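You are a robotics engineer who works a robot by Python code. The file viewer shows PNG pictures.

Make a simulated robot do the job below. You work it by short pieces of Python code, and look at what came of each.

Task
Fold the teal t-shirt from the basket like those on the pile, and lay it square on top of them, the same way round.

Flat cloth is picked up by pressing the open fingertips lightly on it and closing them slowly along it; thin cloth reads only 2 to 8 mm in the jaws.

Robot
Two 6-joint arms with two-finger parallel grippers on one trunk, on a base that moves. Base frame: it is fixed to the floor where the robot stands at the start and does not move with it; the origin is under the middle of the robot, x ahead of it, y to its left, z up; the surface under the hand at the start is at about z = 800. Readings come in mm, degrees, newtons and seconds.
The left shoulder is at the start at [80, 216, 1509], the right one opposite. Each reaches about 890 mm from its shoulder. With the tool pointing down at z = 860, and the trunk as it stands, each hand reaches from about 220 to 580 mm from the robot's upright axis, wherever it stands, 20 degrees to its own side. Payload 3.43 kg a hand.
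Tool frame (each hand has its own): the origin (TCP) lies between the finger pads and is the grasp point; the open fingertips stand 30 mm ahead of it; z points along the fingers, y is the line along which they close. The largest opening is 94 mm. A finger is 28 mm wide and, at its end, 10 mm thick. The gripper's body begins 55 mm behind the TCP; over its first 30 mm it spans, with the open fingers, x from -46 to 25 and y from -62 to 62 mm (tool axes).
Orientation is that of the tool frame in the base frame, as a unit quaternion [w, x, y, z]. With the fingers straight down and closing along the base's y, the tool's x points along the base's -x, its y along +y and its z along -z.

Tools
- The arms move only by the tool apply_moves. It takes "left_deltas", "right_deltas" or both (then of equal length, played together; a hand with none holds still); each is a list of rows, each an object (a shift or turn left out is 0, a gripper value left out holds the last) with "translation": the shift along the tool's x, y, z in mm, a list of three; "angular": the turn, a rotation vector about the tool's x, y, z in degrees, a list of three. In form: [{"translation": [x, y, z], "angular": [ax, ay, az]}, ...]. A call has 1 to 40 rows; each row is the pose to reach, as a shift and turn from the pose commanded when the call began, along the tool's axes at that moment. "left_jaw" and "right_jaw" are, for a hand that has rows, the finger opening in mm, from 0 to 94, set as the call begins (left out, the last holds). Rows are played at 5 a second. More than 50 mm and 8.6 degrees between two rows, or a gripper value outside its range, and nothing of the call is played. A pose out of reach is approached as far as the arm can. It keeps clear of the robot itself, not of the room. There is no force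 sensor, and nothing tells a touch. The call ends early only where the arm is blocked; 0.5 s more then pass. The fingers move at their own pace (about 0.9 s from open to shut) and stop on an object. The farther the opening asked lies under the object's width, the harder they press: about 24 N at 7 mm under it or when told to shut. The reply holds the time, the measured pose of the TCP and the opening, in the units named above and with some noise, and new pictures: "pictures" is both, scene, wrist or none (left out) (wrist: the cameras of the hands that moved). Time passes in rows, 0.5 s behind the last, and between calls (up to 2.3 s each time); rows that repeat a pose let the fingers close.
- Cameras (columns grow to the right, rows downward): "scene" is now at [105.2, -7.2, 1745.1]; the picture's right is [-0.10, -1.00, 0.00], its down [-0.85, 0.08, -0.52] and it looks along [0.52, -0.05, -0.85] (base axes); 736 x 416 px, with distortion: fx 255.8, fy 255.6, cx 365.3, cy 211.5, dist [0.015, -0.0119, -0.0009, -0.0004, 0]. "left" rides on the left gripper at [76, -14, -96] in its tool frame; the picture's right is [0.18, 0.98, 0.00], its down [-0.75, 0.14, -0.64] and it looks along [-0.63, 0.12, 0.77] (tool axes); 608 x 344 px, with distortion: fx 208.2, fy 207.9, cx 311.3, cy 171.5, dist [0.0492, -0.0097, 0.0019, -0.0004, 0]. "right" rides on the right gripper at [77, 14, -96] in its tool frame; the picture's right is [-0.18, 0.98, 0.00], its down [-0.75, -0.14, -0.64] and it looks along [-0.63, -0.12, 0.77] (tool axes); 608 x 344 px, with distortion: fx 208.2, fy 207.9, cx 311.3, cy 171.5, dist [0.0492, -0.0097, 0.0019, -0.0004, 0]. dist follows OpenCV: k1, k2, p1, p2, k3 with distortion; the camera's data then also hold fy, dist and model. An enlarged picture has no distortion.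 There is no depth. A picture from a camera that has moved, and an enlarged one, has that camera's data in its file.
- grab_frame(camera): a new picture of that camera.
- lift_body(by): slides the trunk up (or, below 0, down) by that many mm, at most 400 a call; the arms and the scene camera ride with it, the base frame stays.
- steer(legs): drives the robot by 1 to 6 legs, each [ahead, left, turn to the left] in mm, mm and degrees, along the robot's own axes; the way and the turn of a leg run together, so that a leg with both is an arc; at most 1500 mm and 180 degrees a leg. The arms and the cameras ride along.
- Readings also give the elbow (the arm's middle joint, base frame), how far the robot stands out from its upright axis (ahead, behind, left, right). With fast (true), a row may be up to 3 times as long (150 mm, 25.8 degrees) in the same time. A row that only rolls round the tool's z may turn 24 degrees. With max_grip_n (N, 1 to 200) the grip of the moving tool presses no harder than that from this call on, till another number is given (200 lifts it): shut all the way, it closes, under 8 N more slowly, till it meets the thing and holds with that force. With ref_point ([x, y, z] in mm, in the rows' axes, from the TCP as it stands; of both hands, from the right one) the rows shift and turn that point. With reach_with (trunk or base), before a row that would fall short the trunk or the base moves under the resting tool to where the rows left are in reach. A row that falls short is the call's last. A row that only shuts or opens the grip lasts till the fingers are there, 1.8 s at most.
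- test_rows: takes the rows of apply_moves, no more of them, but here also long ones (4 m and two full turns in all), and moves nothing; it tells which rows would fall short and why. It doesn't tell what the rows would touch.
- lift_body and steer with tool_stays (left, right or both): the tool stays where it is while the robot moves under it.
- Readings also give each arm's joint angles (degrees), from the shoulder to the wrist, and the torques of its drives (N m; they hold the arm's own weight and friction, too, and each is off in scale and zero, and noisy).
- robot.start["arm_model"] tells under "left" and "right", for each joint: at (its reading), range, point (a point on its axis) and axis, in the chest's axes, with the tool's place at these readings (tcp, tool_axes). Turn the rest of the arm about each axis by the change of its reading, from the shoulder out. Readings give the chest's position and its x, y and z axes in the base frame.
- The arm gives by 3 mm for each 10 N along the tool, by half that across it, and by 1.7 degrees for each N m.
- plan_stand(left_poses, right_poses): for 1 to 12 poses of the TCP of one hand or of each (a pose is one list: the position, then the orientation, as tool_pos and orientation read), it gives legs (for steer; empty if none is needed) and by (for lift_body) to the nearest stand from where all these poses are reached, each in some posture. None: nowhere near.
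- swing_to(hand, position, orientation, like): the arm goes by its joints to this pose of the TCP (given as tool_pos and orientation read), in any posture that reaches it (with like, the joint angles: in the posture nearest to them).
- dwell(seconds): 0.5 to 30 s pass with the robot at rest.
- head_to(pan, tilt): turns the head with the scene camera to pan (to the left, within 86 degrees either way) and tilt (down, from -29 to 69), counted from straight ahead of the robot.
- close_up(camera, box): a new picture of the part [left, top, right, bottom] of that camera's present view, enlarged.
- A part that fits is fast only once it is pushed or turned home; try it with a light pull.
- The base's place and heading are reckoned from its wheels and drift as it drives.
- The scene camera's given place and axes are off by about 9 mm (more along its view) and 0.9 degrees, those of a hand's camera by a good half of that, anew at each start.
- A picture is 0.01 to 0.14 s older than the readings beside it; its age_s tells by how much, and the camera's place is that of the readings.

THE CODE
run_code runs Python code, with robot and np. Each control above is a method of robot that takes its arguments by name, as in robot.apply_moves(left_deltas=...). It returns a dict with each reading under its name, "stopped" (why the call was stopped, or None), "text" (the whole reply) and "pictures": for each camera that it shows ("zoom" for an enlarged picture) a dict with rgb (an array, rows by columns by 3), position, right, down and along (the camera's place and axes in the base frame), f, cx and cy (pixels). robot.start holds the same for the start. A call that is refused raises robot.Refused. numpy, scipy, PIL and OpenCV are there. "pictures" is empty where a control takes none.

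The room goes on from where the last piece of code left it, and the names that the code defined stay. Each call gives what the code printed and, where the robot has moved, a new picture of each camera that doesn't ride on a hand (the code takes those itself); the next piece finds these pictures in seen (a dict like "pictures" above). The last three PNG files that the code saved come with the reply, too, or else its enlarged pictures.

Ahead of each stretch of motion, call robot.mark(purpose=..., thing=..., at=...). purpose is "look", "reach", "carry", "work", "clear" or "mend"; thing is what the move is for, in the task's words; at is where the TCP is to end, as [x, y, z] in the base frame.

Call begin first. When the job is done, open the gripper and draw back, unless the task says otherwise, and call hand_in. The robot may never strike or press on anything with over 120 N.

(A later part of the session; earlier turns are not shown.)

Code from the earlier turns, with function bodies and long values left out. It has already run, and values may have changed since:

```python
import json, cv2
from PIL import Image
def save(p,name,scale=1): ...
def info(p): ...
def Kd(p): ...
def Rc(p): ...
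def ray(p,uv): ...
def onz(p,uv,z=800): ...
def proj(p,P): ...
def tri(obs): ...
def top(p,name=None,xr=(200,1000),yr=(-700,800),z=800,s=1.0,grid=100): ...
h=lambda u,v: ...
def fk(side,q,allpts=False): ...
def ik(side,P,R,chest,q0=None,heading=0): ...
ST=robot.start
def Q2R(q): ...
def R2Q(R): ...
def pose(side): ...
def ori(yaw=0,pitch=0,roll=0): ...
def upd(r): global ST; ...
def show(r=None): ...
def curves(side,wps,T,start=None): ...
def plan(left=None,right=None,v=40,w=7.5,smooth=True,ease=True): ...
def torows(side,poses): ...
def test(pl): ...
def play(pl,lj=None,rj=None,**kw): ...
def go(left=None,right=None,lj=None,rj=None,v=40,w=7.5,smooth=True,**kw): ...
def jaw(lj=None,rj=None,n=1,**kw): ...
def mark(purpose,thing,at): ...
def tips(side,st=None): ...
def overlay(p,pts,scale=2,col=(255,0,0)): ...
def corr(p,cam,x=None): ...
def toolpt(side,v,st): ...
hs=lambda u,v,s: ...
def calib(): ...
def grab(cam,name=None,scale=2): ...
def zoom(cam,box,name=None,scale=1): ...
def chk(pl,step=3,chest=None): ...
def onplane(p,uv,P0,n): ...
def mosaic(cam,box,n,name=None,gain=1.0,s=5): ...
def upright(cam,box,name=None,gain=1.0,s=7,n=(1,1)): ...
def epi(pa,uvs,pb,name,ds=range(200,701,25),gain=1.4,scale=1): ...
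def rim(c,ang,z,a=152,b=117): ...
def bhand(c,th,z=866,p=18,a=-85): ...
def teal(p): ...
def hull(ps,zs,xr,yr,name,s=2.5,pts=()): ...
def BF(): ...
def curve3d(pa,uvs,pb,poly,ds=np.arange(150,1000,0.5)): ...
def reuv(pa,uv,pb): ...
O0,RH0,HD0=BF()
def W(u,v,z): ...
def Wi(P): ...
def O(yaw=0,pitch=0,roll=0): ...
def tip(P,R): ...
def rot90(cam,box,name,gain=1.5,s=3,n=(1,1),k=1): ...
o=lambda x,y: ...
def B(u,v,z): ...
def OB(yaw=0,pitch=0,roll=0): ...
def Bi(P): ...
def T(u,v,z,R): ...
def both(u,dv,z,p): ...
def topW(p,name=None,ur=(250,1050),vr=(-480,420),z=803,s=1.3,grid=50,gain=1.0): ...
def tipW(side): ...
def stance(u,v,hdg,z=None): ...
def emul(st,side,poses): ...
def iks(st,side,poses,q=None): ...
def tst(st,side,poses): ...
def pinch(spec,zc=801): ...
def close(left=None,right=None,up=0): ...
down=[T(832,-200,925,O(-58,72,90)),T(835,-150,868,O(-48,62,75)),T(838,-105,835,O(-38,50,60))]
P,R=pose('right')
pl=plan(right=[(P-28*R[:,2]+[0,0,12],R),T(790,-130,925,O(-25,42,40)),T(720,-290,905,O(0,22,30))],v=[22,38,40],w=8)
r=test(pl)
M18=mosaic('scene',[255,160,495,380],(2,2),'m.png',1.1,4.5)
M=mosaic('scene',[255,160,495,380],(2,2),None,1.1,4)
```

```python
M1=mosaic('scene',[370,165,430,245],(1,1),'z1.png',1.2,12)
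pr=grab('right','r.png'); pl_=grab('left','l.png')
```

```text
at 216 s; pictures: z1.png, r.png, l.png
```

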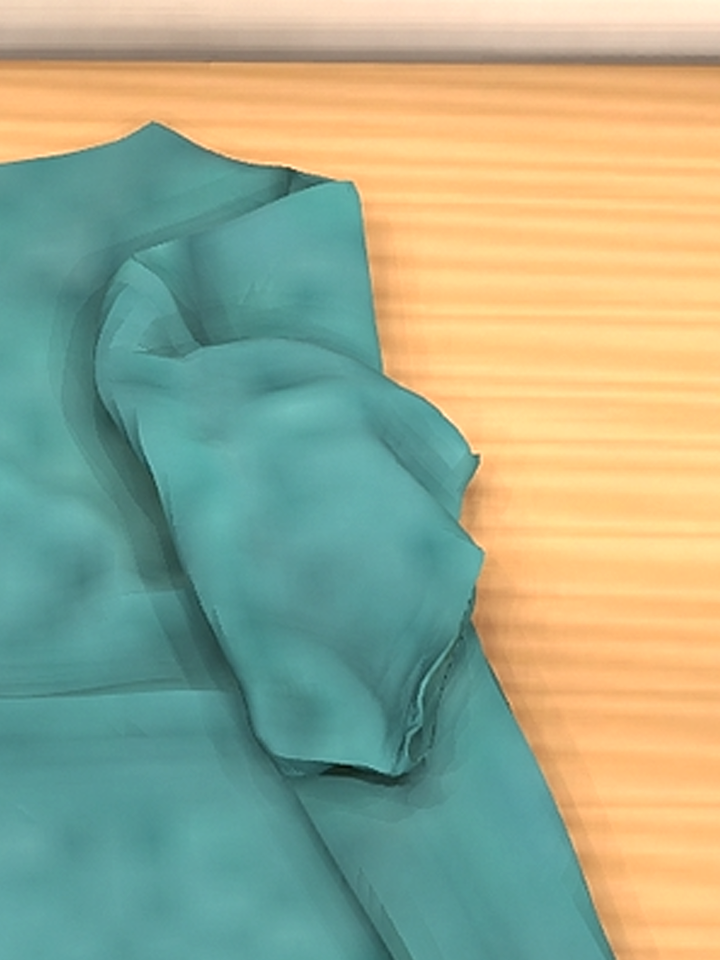

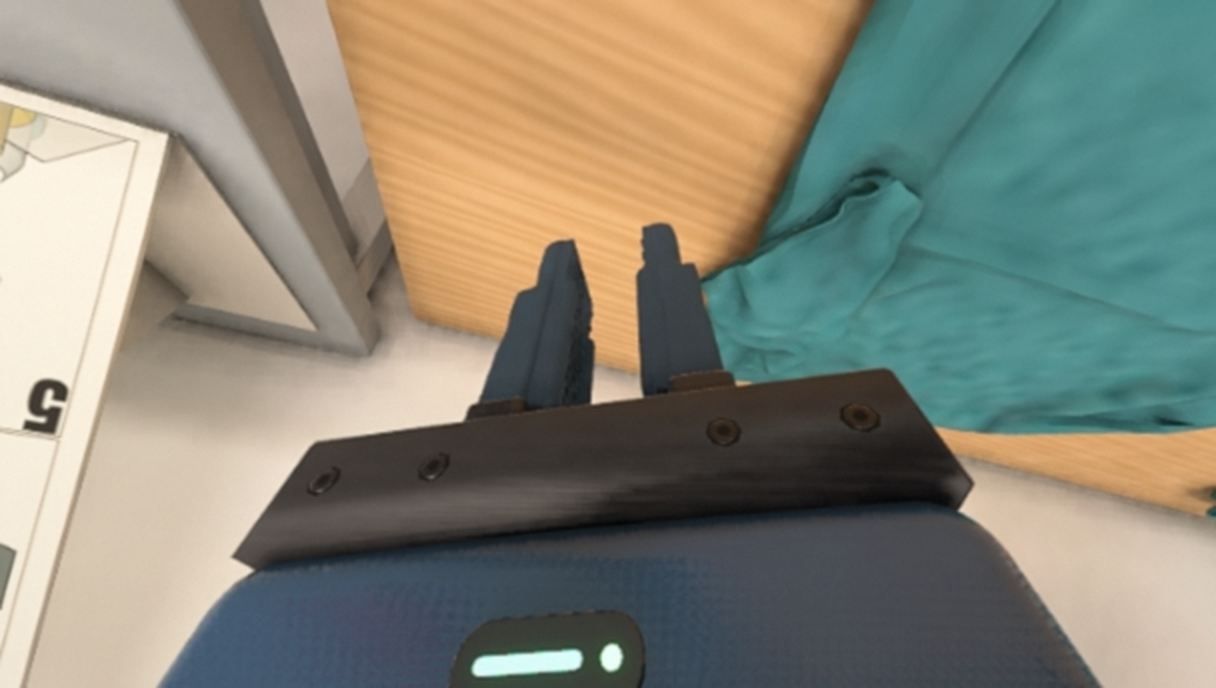

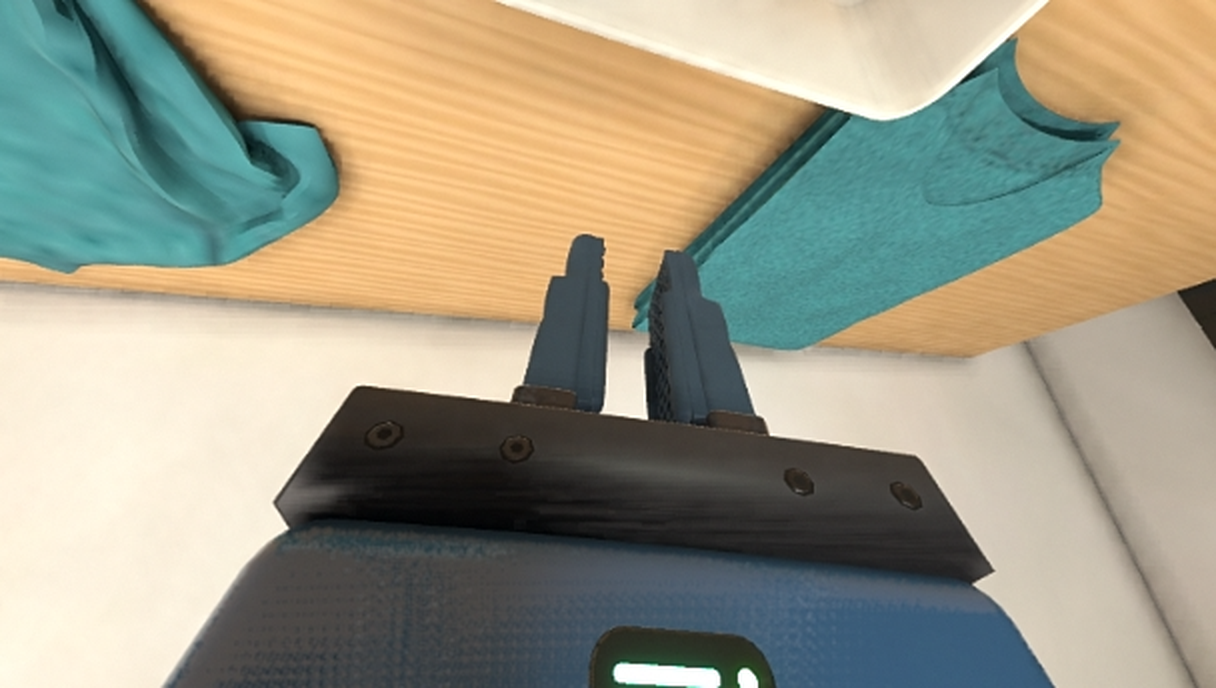

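```python
for st_ in [(65,-30,-25),(65,-60,-22),(60,-30,-18)]:
    st=stance(*st_)
    far=[T(820,-205,900,O(-12,33,0)),T(838,-206,808,O(-12,33,0)),T(838,-170,870,O(-10,33,0)),T(838,-80,895,O(-8,32,0)),T(838,20,865,O(-6,30,0)),T(838,65,825,O(-6,30,0)),T(830,75,900,O(-6,30,0))]
    near=[T(340,-290,880,O(10,14,-10)),T(342,-283,805,O(10,10,-10)),T(319,-283,807,O(10,10,-10)),T(318,-255,860,O(20,14,-20)),T(316,-195,885,O(30,16,-30)),T(314,-135,855,O(40,18,-40)),T(313,-105,820,O(45,20,-45)),T(313,-110,880,O(45,22,-45))]
    print(st_)
    iks(st,'left',far); iks(st,'right',near)
    print(tst(st,'left',far)); print(tst(st,'right',near))
```

```text
(65, -30, -25)
left [ 820. -205.  900.] [ -8.6  37.1   0.   72.1 -11.8 -78.3  20.8] 0.0 elbow [ 435.   -5. 1028.]
left [ 838. -206.  808.] [ -7.7  39.2   0.   51.7 -12.8 -60.2  24. ] 0.0 elbow [ 445.   -8. 1037.]
left [ 838. -170.  870.] [ -5.   35.8   0.   68.9 -11.2 -73.6  20.2] 0.0 elbow [ 438.   11. 1022.]
left [838. -80. 895.] [  3.2  30.8   0.   82.5  -7.3 -82.2  12.8] 0.0 elbow [ 430.   51. 1002.]
left [838.  20. 865.] [ 13.6  26.3   0.   85.2  -2.7 -81.7   5.1] 0.0 elbow [418.  93. 986.]
left [838.  65. 825.] [ 18.7  23.8   0.   81.9  -0.2 -75.7   0.3] 0.0 elbow [408. 112. 978.]
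left [830.  75. 900.] [ 19.8  25.7   0.   92.9   0.4 -88.6  -0.7] 0.0 elbow [418. 114. 984.]
right [ 340. -290.  880.] [ -15.3  -10.8    0.   140.2    5.2 -115.    -6.9] 4.6 elbow [  15. -254.  932.]
right [ 342. -283.  805.] [ -18.1  -12.9    0.   128.4    3.  -105.9   -5.8] 0.0 elbow [   2. -254.  933.]
right [ 319. -283.  807.] [ -17.4  -16.7    0.   131.8    3.1 -105.6   -6.5] 0.0 elbow [ -22. -250.  937.]
right [ 318. -255.  860.] [ -21.   -15.6    0.   140.7    6.1 -112.2   -1.1] 0.0 elbow [ -15. -255.  936.]
right [ 316. -195.  885.] [ -33.4  -13.9    0.   144.     6.4 -115.    11.9] 0.5 elbow [  -4. -267.  934.]
right [ 314. -135.  855.] [ -45.   -15.3    0.   138.6    6.3 -106.2   22.7] 0.0 elbow [ -10. -279.  935.]
right [ 313. -105.  820.] [-49.8 -17.1   0.  132.6   6.8 -96.6  26.8] 0.0 elbow [ -19. -289.  937.]
right [ 313. -110.  880.] [ -48.   -14.1    0.   141.6    8.4 -106.8   26.9] 0.0 elbow [  -2. -280.  934.]
every row is in reach
right hand would fall short: row 1 (row 1: joint 5 at its end (1 is at the shoulder); short by 107.0 mm and 6.0 degrees; another posture of the arm reaches the last pose; with reach_with the robot looks for a place from which the rows are in reach)
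(65, -60, -22)
left [ 820. -205.  900.] [ -9.3  36.3   0.   73.4 -10.6 -78.4  18.5] 0.0 elbow [ 429.  -17. 1025.]
left [ 838. -206.  808.] [ -8.4  38.2   0.   53.4 -11.4 -60.5  21.3] 0.0 elbow [ 438.  -18. 1033.]
left [ 838. -170.  870.] [ -5.6  35.3   0.   69.8  -9.9 -73.6  17.8] 0.0 elbow [ 4.32e+02 -1.00e+00  1.02e+03]
left [838. -80. 895.] [  2.8  30.9   0.   82.3  -6.  -81.8  10.4] 0.0 elbow [ 426.   39. 1003.]
left [838.  20. 865.] [ 13.2  27.1   0.   84.   -1.4 -81.1   2.7] 0.0 elbow [415.  79. 989.]
left [838.  65. 825.] [ 18.3  24.9   0.   80.1   1.2 -75.1  -2.3] 0.0 elbow [406.  98. 982.]
left [830.  75. 900.] [ 19.4  26.7   0.   91.2   1.7 -87.9  -3. ] 0.0 elbow [416. 101. 988.]
right [ 340. -290.  880.] [ -19.4  -13.     0.   142.4    3.4 -115.    -0.8] 2.7 elbow [  12. -288.  933.]
right [ 342. -283.  805.] [ -21.9  -15.3    0.   130.3    1.8 -105.3    0.5] 0.0 elbow [  -2. -290.  935.]
right [ 319. -283.  807.] [ -21.9  -19.1    0.   133.7    1.8 -104.7    0.5] 0.0 elbow [ -26. -289.  940.]
right [ 318. -255.  860.] [ -26.2  -17.8    0.   142.4    4.  -111.1    6.1] 0.0 elbow [ -17. -295.  938.]
right [ 316. -195.  885.] [ -39.2  -14.6    0.   144.7    3.9 -114.5   19.3] 0.0 elbow [   5. -307.  935.]
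right [ 314. -135.  855.] [ -50.3  -15.     0.   138.3    3.7 -105.6   29.9] 0.0 elbow [   7. -318.  935.]
right [ 313. -105.  820.] [-54.9 -16.3   0.  132.1   4.2 -96.1  34. ] 0.0 elbow [   3. -325.  936.]
right [ 313. -110.  880.] [ -53.4  -13.5    0.   141.1    5.3 -106.1   33.8] 0.0 elbow [  17. -315.  934.]
every row is in reach
right hand would fall short: row 1 (row 1: joint 5 at its end (1 is at the shoulder); short by 110.0 mm and 5.0 degrees; another posture of the arm reaches the last pose; with reach_with the robot looks for a place from which the rows are in reach)
(60, -30, -18)
left [ 820. -205.  900.] [-15.7  43.2   0.   60.8 -12.2 -73.3  22. ] 0.0 elbow [ 431.   -2. 1056.]
left [ 838. -206.  808.] [-14.9  49.1   0.   32.9 -14.3 -51.7  26.7] 0.0 elbow [ 453.  -11. 1085.]
left [ 838. -170.  870.] [-12.3  42.3   0.   57.2 -11.7 -68.6  21.6] 0.0 elbow [ 436.   14. 1051.]
left [838. -80. 895.] [ -4.6  36.    0.   73.4  -7.8 -78.4  14. ] 0.0 elbow [ 427.   58. 1023.]
left [838.  20. 865.] [  5.2  31.1   0.   77.2  -3.5 -78.6   6.6] 0.0 elbow [ 416.  101. 1003.]
left [838.  65. 825.] [ 10.   28.6   0.   74.2  -1.1 -72.8   2.1] 0.0 elbow [406. 122. 994.]
left [830.  75. 900.] [ 10.9  29.9   0.   85.9  -0.5 -85.8   0.9] 0.0 elbow [413. 125. 999.]
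right [ 340. -290.  880.] [  -7.4  -14.4    0.   143.5    5.4 -115.    -7.7] 3.3 elbow [  16. -250.  934.]
right [ 342. -283.  805.] [ -10.5  -16.8    0.   131.6    3.1 -105.2   -6.4] 0.0 elbow [   1. -251.  937.]
right [ 319. -283.  807.] [  -9.7  -20.6    0.   134.8    3.2 -104.6   -7.2] 0.0 elbow [ -23. -247.  942.]
right [ 318. -255.  860.] [ -13.7  -19.8    0.   143.8    6.1 -111.1   -1.5] 0.0 elbow [ -18. -253.  941.]
right [ 316. -195.  885.] [ -27.6  -17.7    0.   147.     6.1 -114.2   12.8] 0.7 elbow [  -4. -272.  938.]
right [ 314. -135.  855.] [ -40.4  -19.1    0.   141.4    5.6 -105.    24.7] 0.0 elbow [  -8. -292.  940.]
right [ 313. -105.  820.] [-45.6 -20.7   0.  135.2   5.9 -95.4  29.2] 0.0 elbow [ -14. -303.  942.]
right [ 313. -110.  880.] [ -43.7  -17.8    0.   144.4    7.4 -105.6   29. ] 0.0 elbow [   1. -292.  938.]
every row is in reach
right hand would fall short: row 1, 5 (row 1: joint 5 at its end (1 is at the shoulder); short by 105.0 mm and 7.0 degrees; another posture of the arm reaches the last pose; with reach_with the robot looks for a place from which the rows are in reach)
at 216 s; pictures: scene
```

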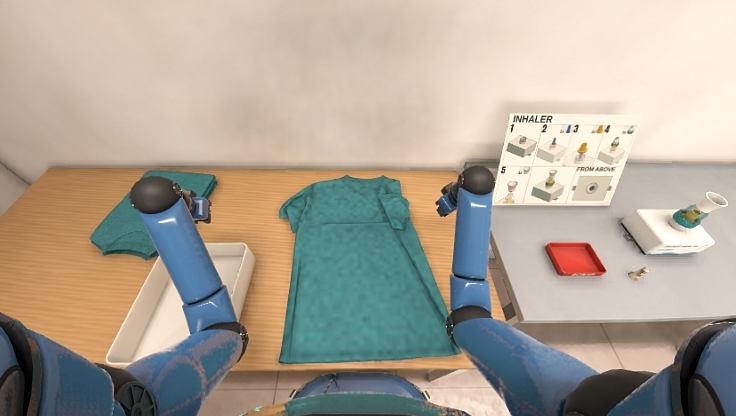

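```python
stR=stance(65,-30,-23)
hl=T(800,-200,895,O(-12,32,0)); hr=T(345,-290,870,O(5,20,-5))
l1=emul(stR,'left',[hl]); r1=emul(stR,'right',[hr])
print(Wi(tip(*l1[0])),Wi(tip(*r1[0])))
pl=plan(left=l1,right=r1,v=45)
r=test(pl); chk(pl,4)
near=[hr,T(342,-283,805,O(5,14,-5)),T(319,-283,807,O(5,14,-5)),T(318,-255,860,O(15,18,-15)),T(316,-195,885,O(25,20,-25)),T(314,-135,855,O(35,20,-35)),T(313,-105,820,O(40,20,-40)),T(313,-110,880,O(40,22,-40))]
print(tst(stR,'right',near))
print(Wi(np.r_[ST['robot x, y, heading'][:2],0]), ST['robot x, y, heading'][2]-HD0)
```

```text
[851.68919886  98.57671574 895.        ] [ 467.11786767 -160.71055974  870.        ]
10 rows: every row is in reach
left 0 [630. -62. 984.] [  23.5   18.2    0.   117.6   -1.7 -107.8  -16. ] 0.0 [ 327. -224.  962.]
left 4 [ 732. -192.  954.] [  4.2  22.1   0.  104.4  -7.3 -97.6   2.6] 0.0 [ 364. -269.  973.]
left 8 [ 834. -322.  924.] [ -9.9  33.5   0.   78.7 -11.3 -82.5  19.3] 0.0 [ 424. -317. 1013.]
left 9 [ 847. -338.  920.] [-11.4  35.5   0.   74.3 -11.8 -80.1  21.3] 0.0 [ 433. -324. 1021.]
right 0 [ 732. -727.  932.] [   5.2   19.5    0.   106.6    2.6 -104.4  -33.7] 0.0 [ 378. -727.  965.]
right 4 [ 617. -679.  916.] [  -0.3    3.5    0.   126.     4.7 -109.6  -23.8] 0.0 [ 281. -718.  935.]
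right 8 [ 502. -630.  900.] [ -10.9  -13.9    0.   140.4    5.5 -107.1  -10. ] 0.0 [ 173. -736.  934.]
right 9 [ 487. -624.  898.] [ -12.9  -16.2    0.   141.8    5.3 -106.1   -7.7] 0.0 [ 159. -741.  936.]
every row is in reach
[107.48253999 -30.38080968   0.        ] -0.19999999999999973
at 216 s; pictures: scene
```

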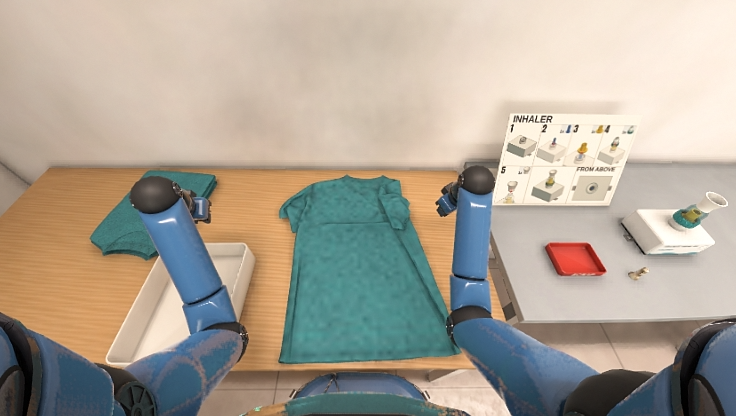

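```python
mark('reach','teal t-shirt: right sleeve tip and right hem corner',hl[0])
r=play(pl,lj=36,rj=44)
r=upd(robot.steer(legs=[[-43,-8,-22.8]])); print(r['stopped'])
r=upd(robot.head_to(pan=15,tilt=54))
show(); print(tipW('left'),tipW('right'),Wi(np.r_[ST['robot x, y, heading'][:2],0]), ST['robot x, y, heading'][2]-HD0)
pL=grab('left','l.png'); pR=grab('right','r.png'); pS=grab('scene','s.png')
```

```text
None
left [813.9, -624.3, 921.7] open 35.8 q [-10.9, 35.2, 0.0, 75.2, -11.8, -80.3, 21.2] tq [-0.36, 18.66, -0.93, 7.35, -0.17, 0.59, -0.11] elb [437.2, -455.0, 1019.3]
right [374.8, -754.1, 898.8] open 43.4 q [-13.2, -15.5, 0.0, 141.5, 5.4, -106.9, -7.9] tq [-0.01, 1.62, 0.04, 6.39, 0.08, 0.36, -0.04] elb [27.0, -737.0, 937.8]
t 221.8 chest [84.2, -513.8, 1293.6] base [83.4, -512.9, -18.9] head [14.9, 53.9]
[ 799.6 -190.8  896.3] [ 347.1 -286.1  870.5] [ 62.72732505 -26.72831256   0.        ] -22.799999999999997
at 222 s; pictures: scene, l.png, r.png, s.png
```

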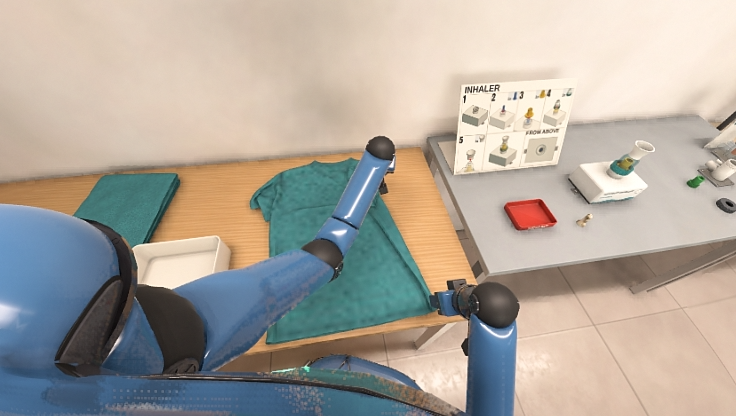

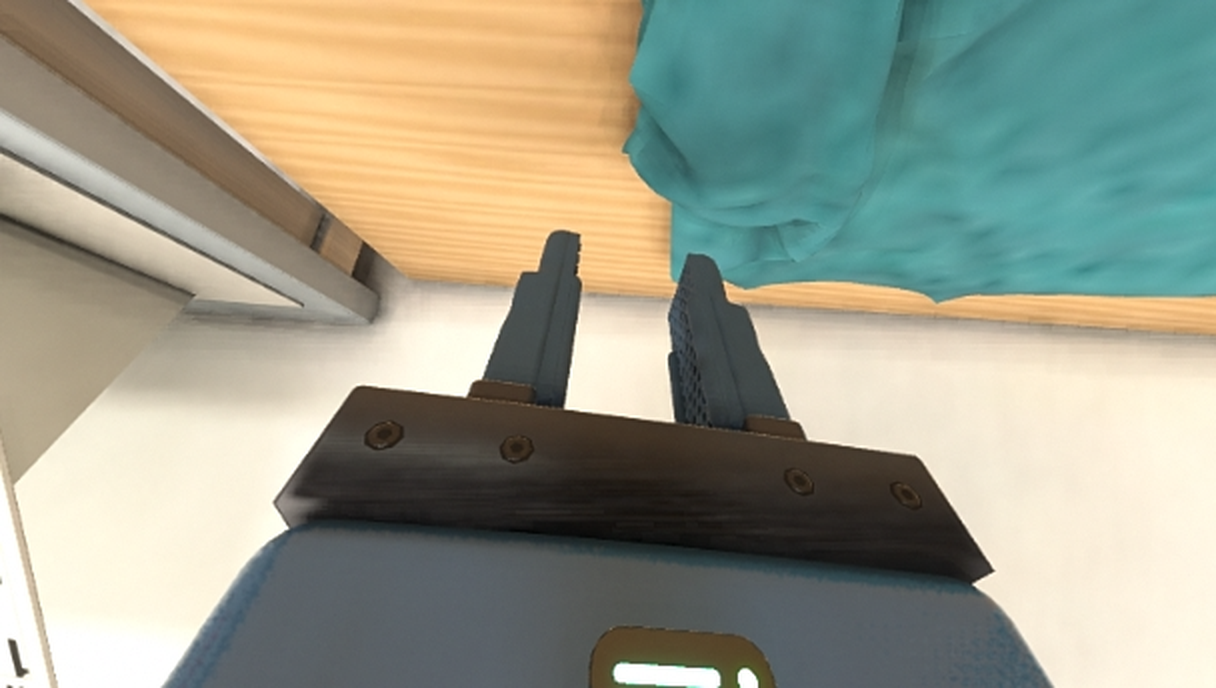

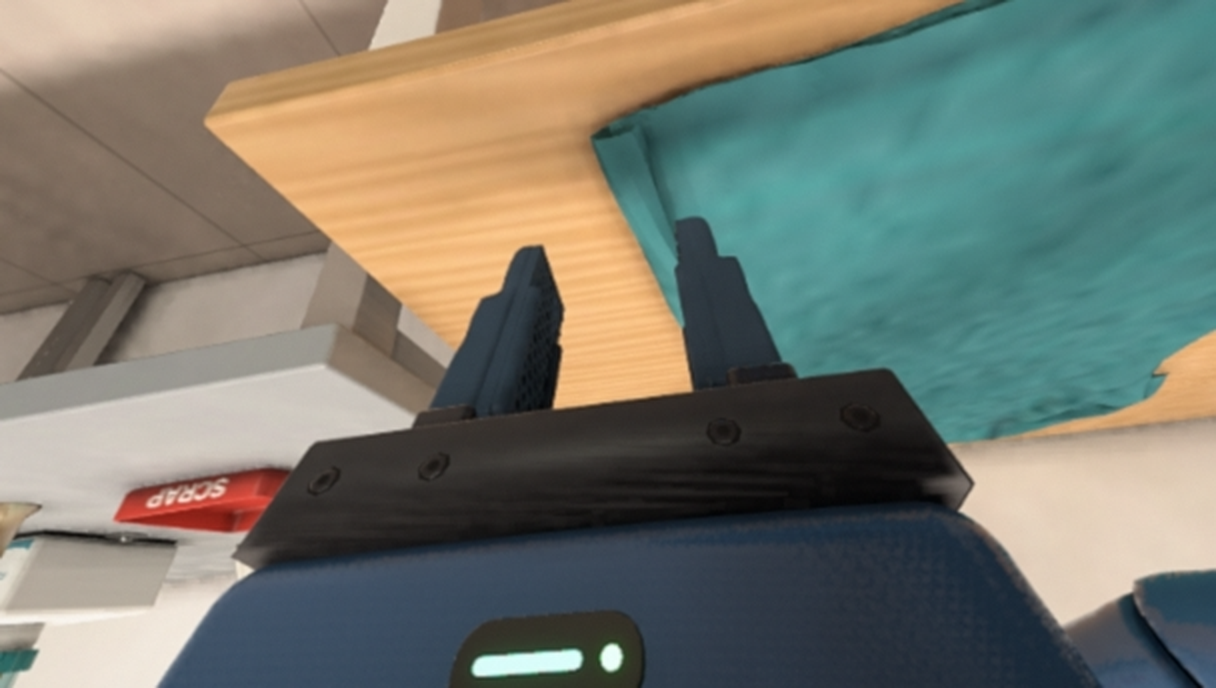

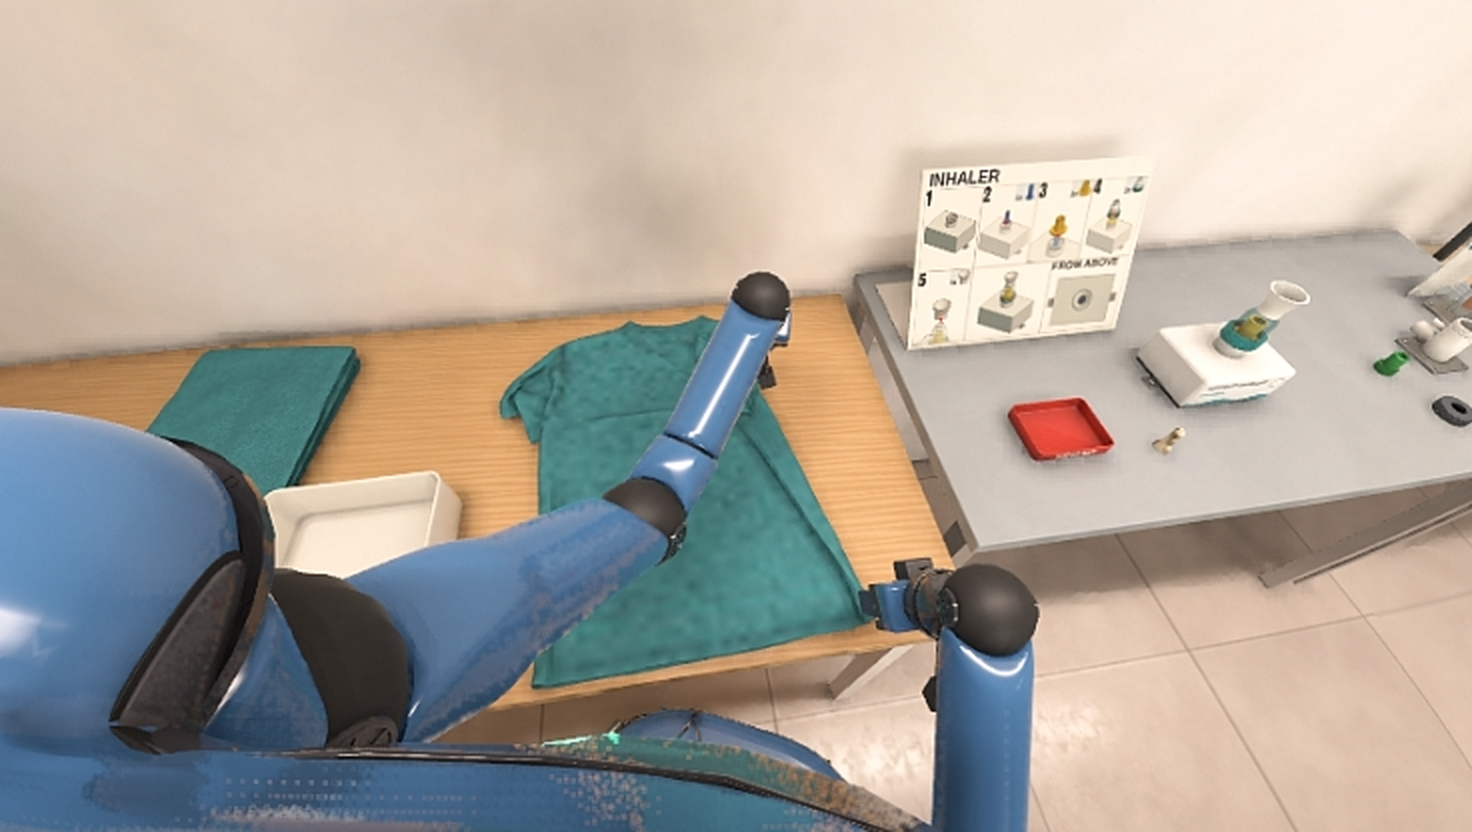

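```python
zL=mosaic('left',[240,0,480,160],(2,1),None,1.1,5); topW(zL,'t1.png',(720,1000),(-290,-60),812,3.5,20)
zR=mosaic('right',[240,0,440,180],(1,1),None,1.1,5); topW(zR,'t2.png',(280,480),(-360,-160),803,4,20)
Image.fromarray(zL['rgb'][::-1,::-1]).save('z1.png')
```

```text
at 222 s; pictures: t1.png, t2.png, z1.png
```

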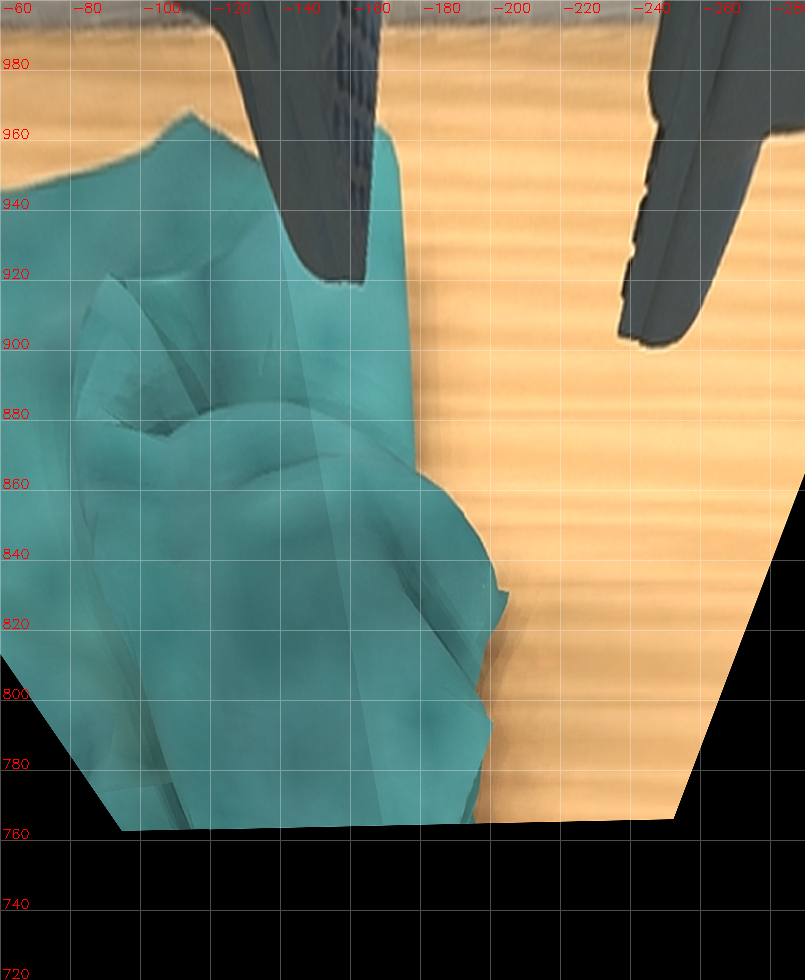

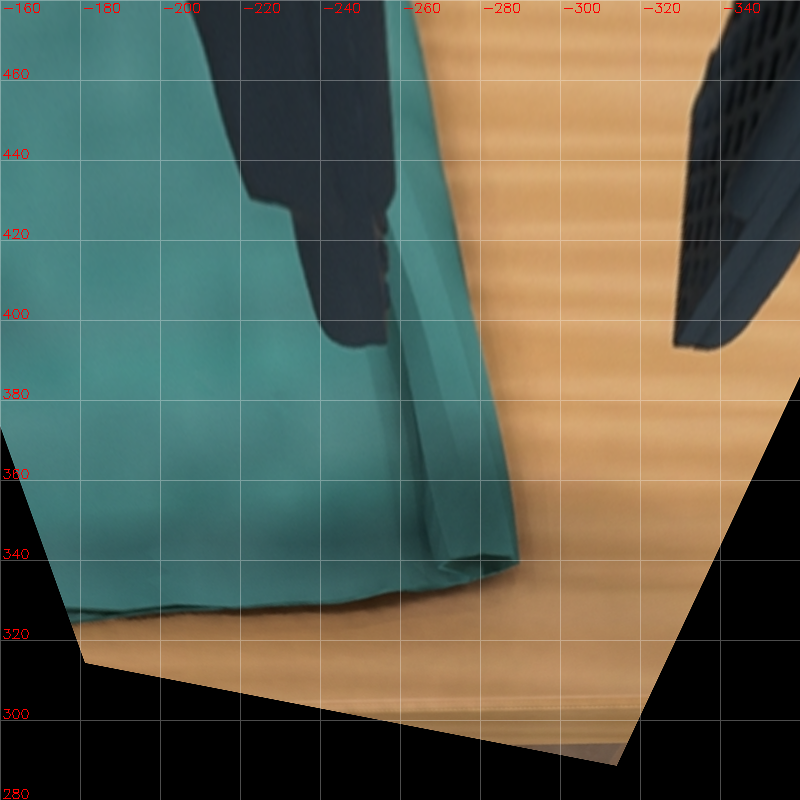

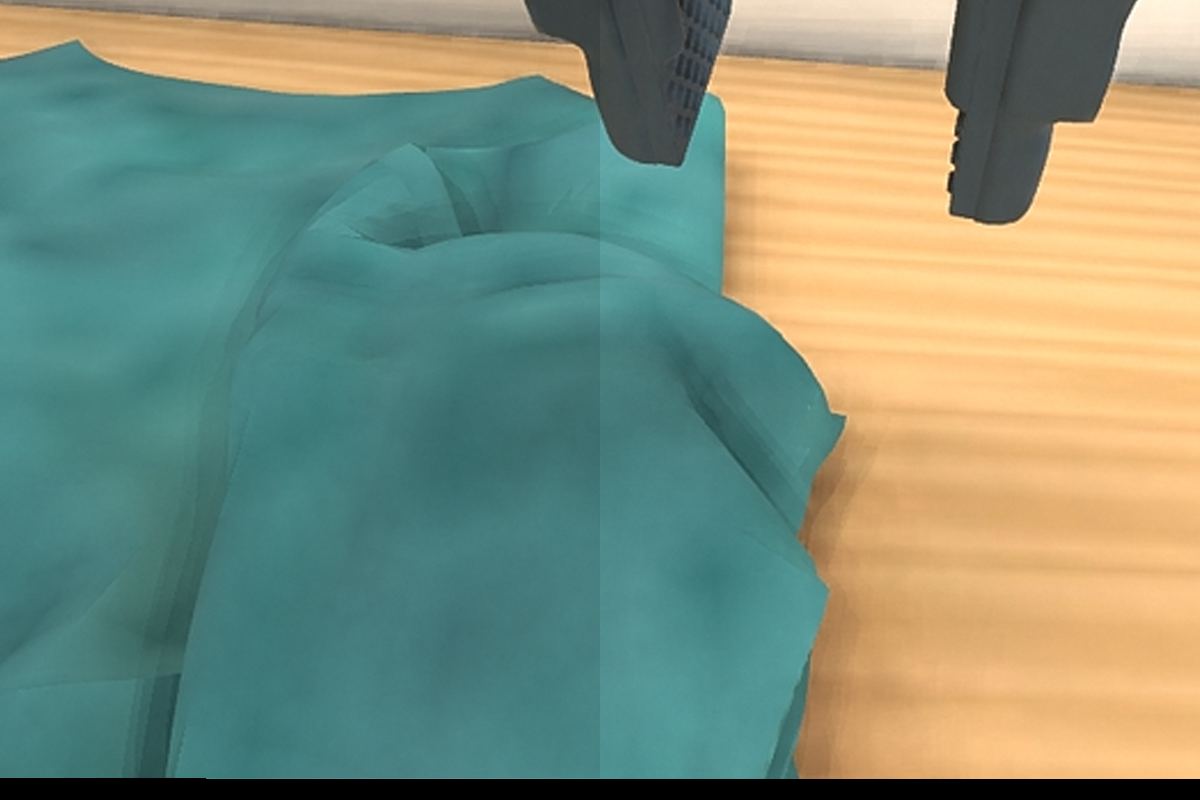

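```python
fl=lambda x,y:(1199-x,799-y)
for a,b in [((480,456),(846,415)),((484,551),(829,589)),((152,122),(540,75)),((352,182),(716,96)),((135,255),(413,143))]:
    r=tri((M1,*a),(zL,*fl(*b))) if False else None
    o1=np.array(M1['position']); d1=onz(M1,a,0) if False else None
```

```text
at 222 s; pictures: none, as the robot has not moved
```

```python
for a,b in [((480,456),(846,415)),((484,551),(829,589)),((152,122),(540,75)),((352,182),(716,96)),((135,255),(413,143))]:
    X,e=tri([(M1,a),(zL,fl(*b))]); print(Wi(X).round(1),e)
for z in (803,810,820,830): print(z,Wi(onz(zL,fl(846,415),z)[0]).round(1),Wi(onz(M1,(480,456),z)[0]).round(1), '| neck',Wi(onz(zL,fl(540,75),z)[0]).round(1),Wi(onz(M1,(152,122),z)[0]).round(1))
print(Wi(zL['position']))
```

```text
[ 816.9 -204.3  826. ] [1.2, 1.2]
[ 757.8 -195.5  855.1] [0.2, 0.2]
[ 981.6 -112.9  805.8] [1.1, 1.1]
[ 929.3 -173.5  829.9] [1.8, 1.8]
[ 896.1 -102.1  828.9] [1.7, 1.7]
803 [ 840.8 -206.8  803. ] [ 836.9 -210.9  803. ] | neck [ 985.5 -111.1  803. ] [ 985.5 -114.1  803. ]
810 [ 833.3 -205.7  810. ] [ 831.1 -209.2  810. ] | neck [ 971.6 -114.2  810. ] [ 978.3 -113.3  810. ]
820 [ 822.5 -204.1  820. ] [ 822.7 -206.8  820. ] | neck [ 951.8 -118.6  820. ] [ 967.9 -112.2  820. ]
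830 [ 811.7 -202.6  830. ] [ 814.4 -204.4  830. ] | neck [ 932. -123.  830.] [ 957.5 -111.1  830. ]
[ 667.3105525  -181.91086607  963.56517918]
at 222 s; pictures: none, as the robot has not moved
```

```python
def rayline(p,uv,zs): return np.array([onz(p,uv,z)[0] for z in zs])
zs=[803,813,823,833,843,853]
sc=6; box=(330,70,480,200)
im=cv2.resize(pr['rgb'][box[1]:box[3],box[0]:box[2]],None,fx=sc,fy=sc,interpolation=cv2.INTER_CUBIC)
for uv,col in [((480,456),(255,0,0)),((484,551),(255,255,0)),((410,770),(255,0,255))]:
    for u in proj(pr,rayline(M1,uv,zs)): cv2.circle(im,(int((u[0]+.5-box[0])*sc),int((u[1]+.5-box[1])*sc)),3,col,-1)
Image.fromarray(im).save('z1.png'); print(Wi(pr['position']))
```

```text
[ 605.12555594 -312.99299662  999.11356708]
at 222 s; pictures: z1.png
```

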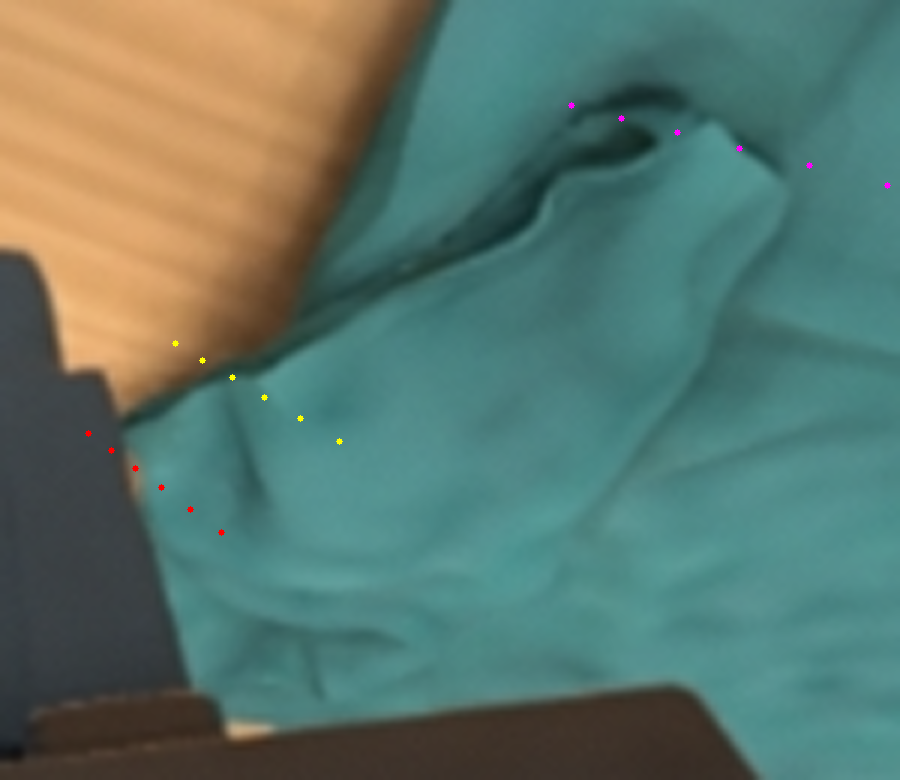

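```python
RL=O(-6,32,0); RR=O(6,14,0)
L=[T(832,-197,842,RL),T(837,-202,824,RL),T(838,-214,811.5,RL)]
R_=[T(348,-285,835,RR),T(349,-286,818,RR),T(349,-286,807.5,RR)]
pl=plan(left=L,right=R_,v=[35,16,10]); r=test(pl)
if 'every row' in r['text']:
    mark('reach','teal t-shirt: right sleeve tip and right hem corner',L[-1][0])
    r=play(pl)
    show(); print(tipW('left'),tipW('right'))
    zL=zoom('left',[230,40,410,180]); zR=zoom('right',[220,40,400,180])
    Image.fromarray(zL['rgb'][::-1,::-1]).save('l.png'); Image.fromarray(zR['rgb'][::-1,::-1]).save('r.png')
```

```text
6 rows: every row is in reach
left [854.1, -645.7, 837.4] open 35.8 q [-11.7, 45.7, 0.0, 40.7, -17.3, -58.9, 33.9] tq [-0.36, 20.15, -0.87, 7.67, -0.13, 0.42, -0.14] elb [477.8, -480.4, 1066.3]
right [379.4, -752.7, 836.8] open 43.4 q [-14.8, -15.6, 0.0, 130.6, 3.2, -101.4, -12.8] tq [0.09, 1.61, -0.21, 6.87, 0.14, 0.22, 0.03] elb [29.2, -737.5, 935.7]
t 223.5 chest [83.9, -513.9, 1293.6] base [83.4, -512.9, -18.9] head [14.9, 53.9]
[ 838.4 -213.3  811.9] [ 348.9 -285.4  807.7]
at 224 s; pictures: scene, l.png, r.png
```

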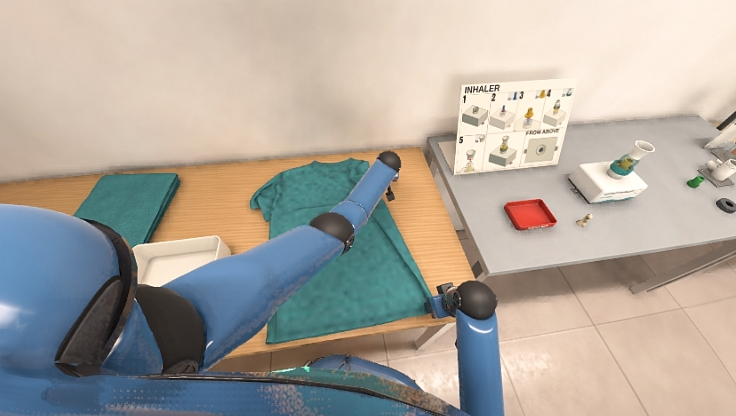

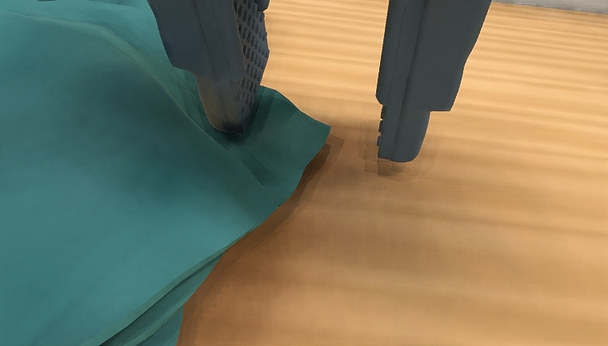

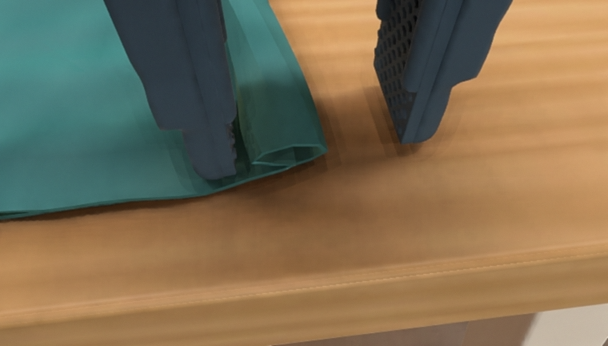

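```python
r=close(left=5,right=16,up=0.5)
show(); print(tipW('left'),tipW('right'))
def wz(name=('l.png','r.png'),box=(200,20,430,190)):
    o=[]
    for s,n in zip(('left','right'),name):
        if n is None: continue
        z=zoom(s,list(box)); Image.fromarray(cv2.resize(np.ascontiguousarray(z['rgb'][::-1,::-1]),None,fx=1.5,fy=1.5,interpolation=cv2.INTER_CUBIC)).save(n); o.append(z)
    return o
wz()
```

```text
left [854.8, -640.2, 836.8] open 2.6 q [-11.3, 45.3, 0.0, 41.5, -17.0, -59.1, 33.4] tq [-0.52, 20.6, -0.82, 7.32, -0.24, 0.55, -0.09] elb [474.6, -478.0, 1065.4]
right [376.9, -737.3, 837.4] open 3.1 q [-18.7, -16.2, 0.0, 131.2, 2.2, -101.2, -9.2] tq [0.29, 1.04, -0.19, 6.02, 0.1, 0.16, -0.08] elb [25.7, -744.6, 936.5]
t 224.6 chest [83.9, -513.8, 1293.6] base [83.4, -512.9, -18.9] head [14.9, 53.9]
[ 839.5 -207.8  811.3] [ 347.5 -269.9  808.3]
at 225 s; pictures: scene, l.png, r.png
```

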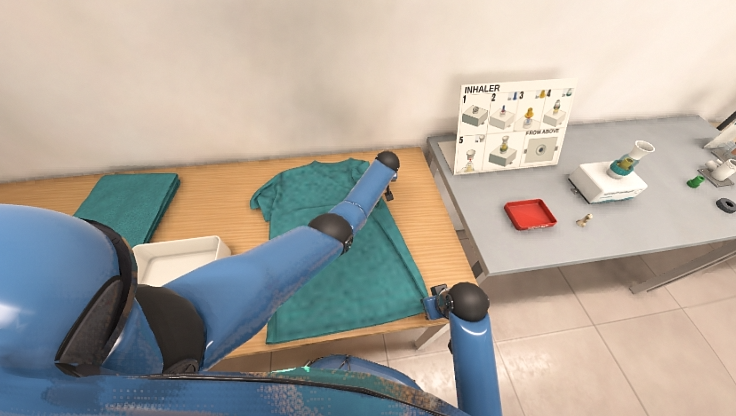

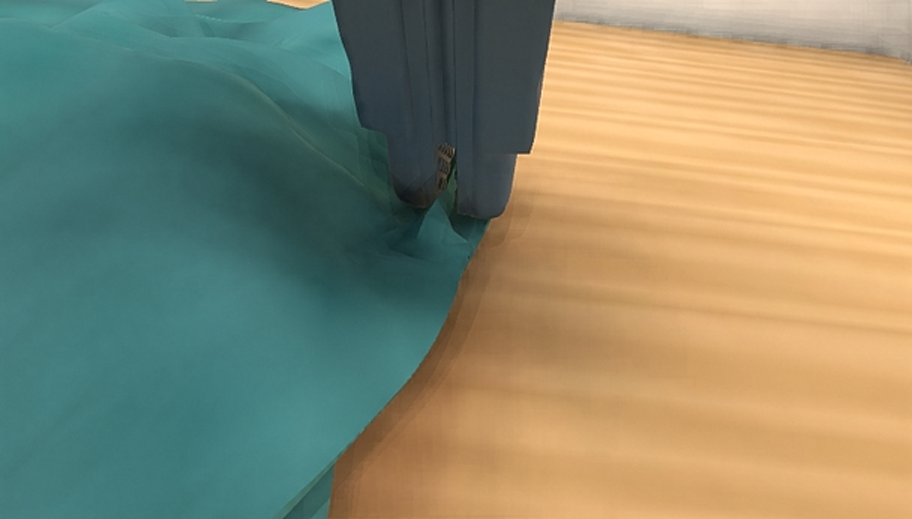

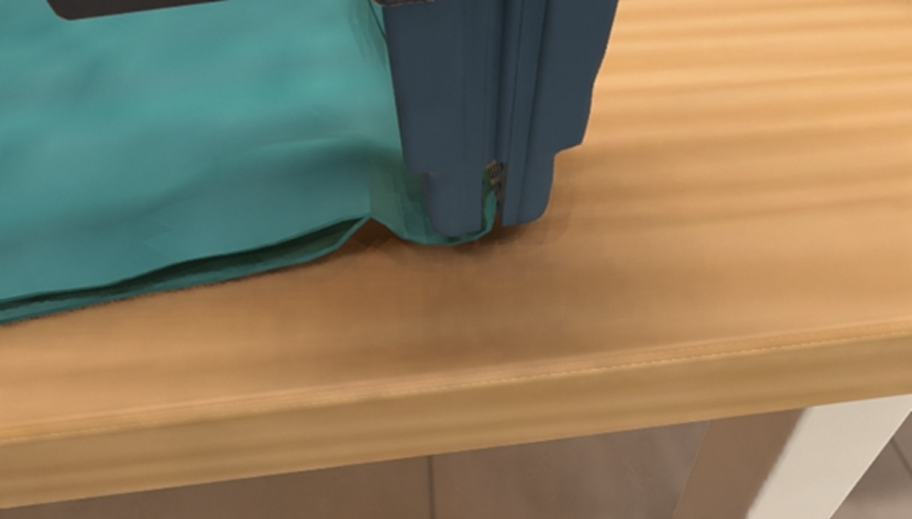

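```python
L=[T(838,-206,824,RL),T(836,-180,872,O(-6,32,0)),T(835,-110,900,O(-6,31,0))]
R_=[T(325,-274,812,RR),T(324,-252,848,O(14,17,-10)),T(322,-205,868,O(24,19,-22))]
pl=plan(left=L,right=R_,v=[12,25,30]); r=test(pl)
if 'every row' in r['text']:
    mark('work','teal t-shirt: fold right side to the back',L[-1][0])
    r=play(pl)
    show(); print(tipW('left'),tipW('right'))
    pL=grab('left'); pR=grab('right')
    Image.fromarray(np.vstack([pL['rgb'][::-1,::-1],pR['rgb'][::-1,::-1]])).resize((1216,1376),Image.BICUBIC).save('l.png')
    M=mosaic('scene',[230,120,490,370],(2,2),'s.png',1.1,4); topW(M,'t1.png')
```

```text
8 rows: every row is in reach
left [843.9, -544.4, 927.2] open 2.5 q [-3.0, 35.3, 0.0, 76.6, -10.4, -82.5, 18.4] tq [-0.75, 19.22, -0.96, 7.19, -0.23, 0.67, -0.07] elb [452.5, -424.4, 1019.0]
right [346.5, -678.4, 894.9] open 3.0 q [-28.4, -19.1, 0.0, 143.6, 6.3, -106.1, 6.1] tq [-0.54, 0.61, -0.26, 6.29, 0.08, 0.39, -0.01] elb [6.1, -758.9, 940.2]
t 226.8 chest [84.1, -514.0, 1293.6] base [83.4, -512.9, -18.9] head [14.9, 53.9]
[ 834.8 -111.3  901.5] [ 323.  -205.7  866.6]
at 227 s; pictures: scene, l.png, s.png, t1.png
```

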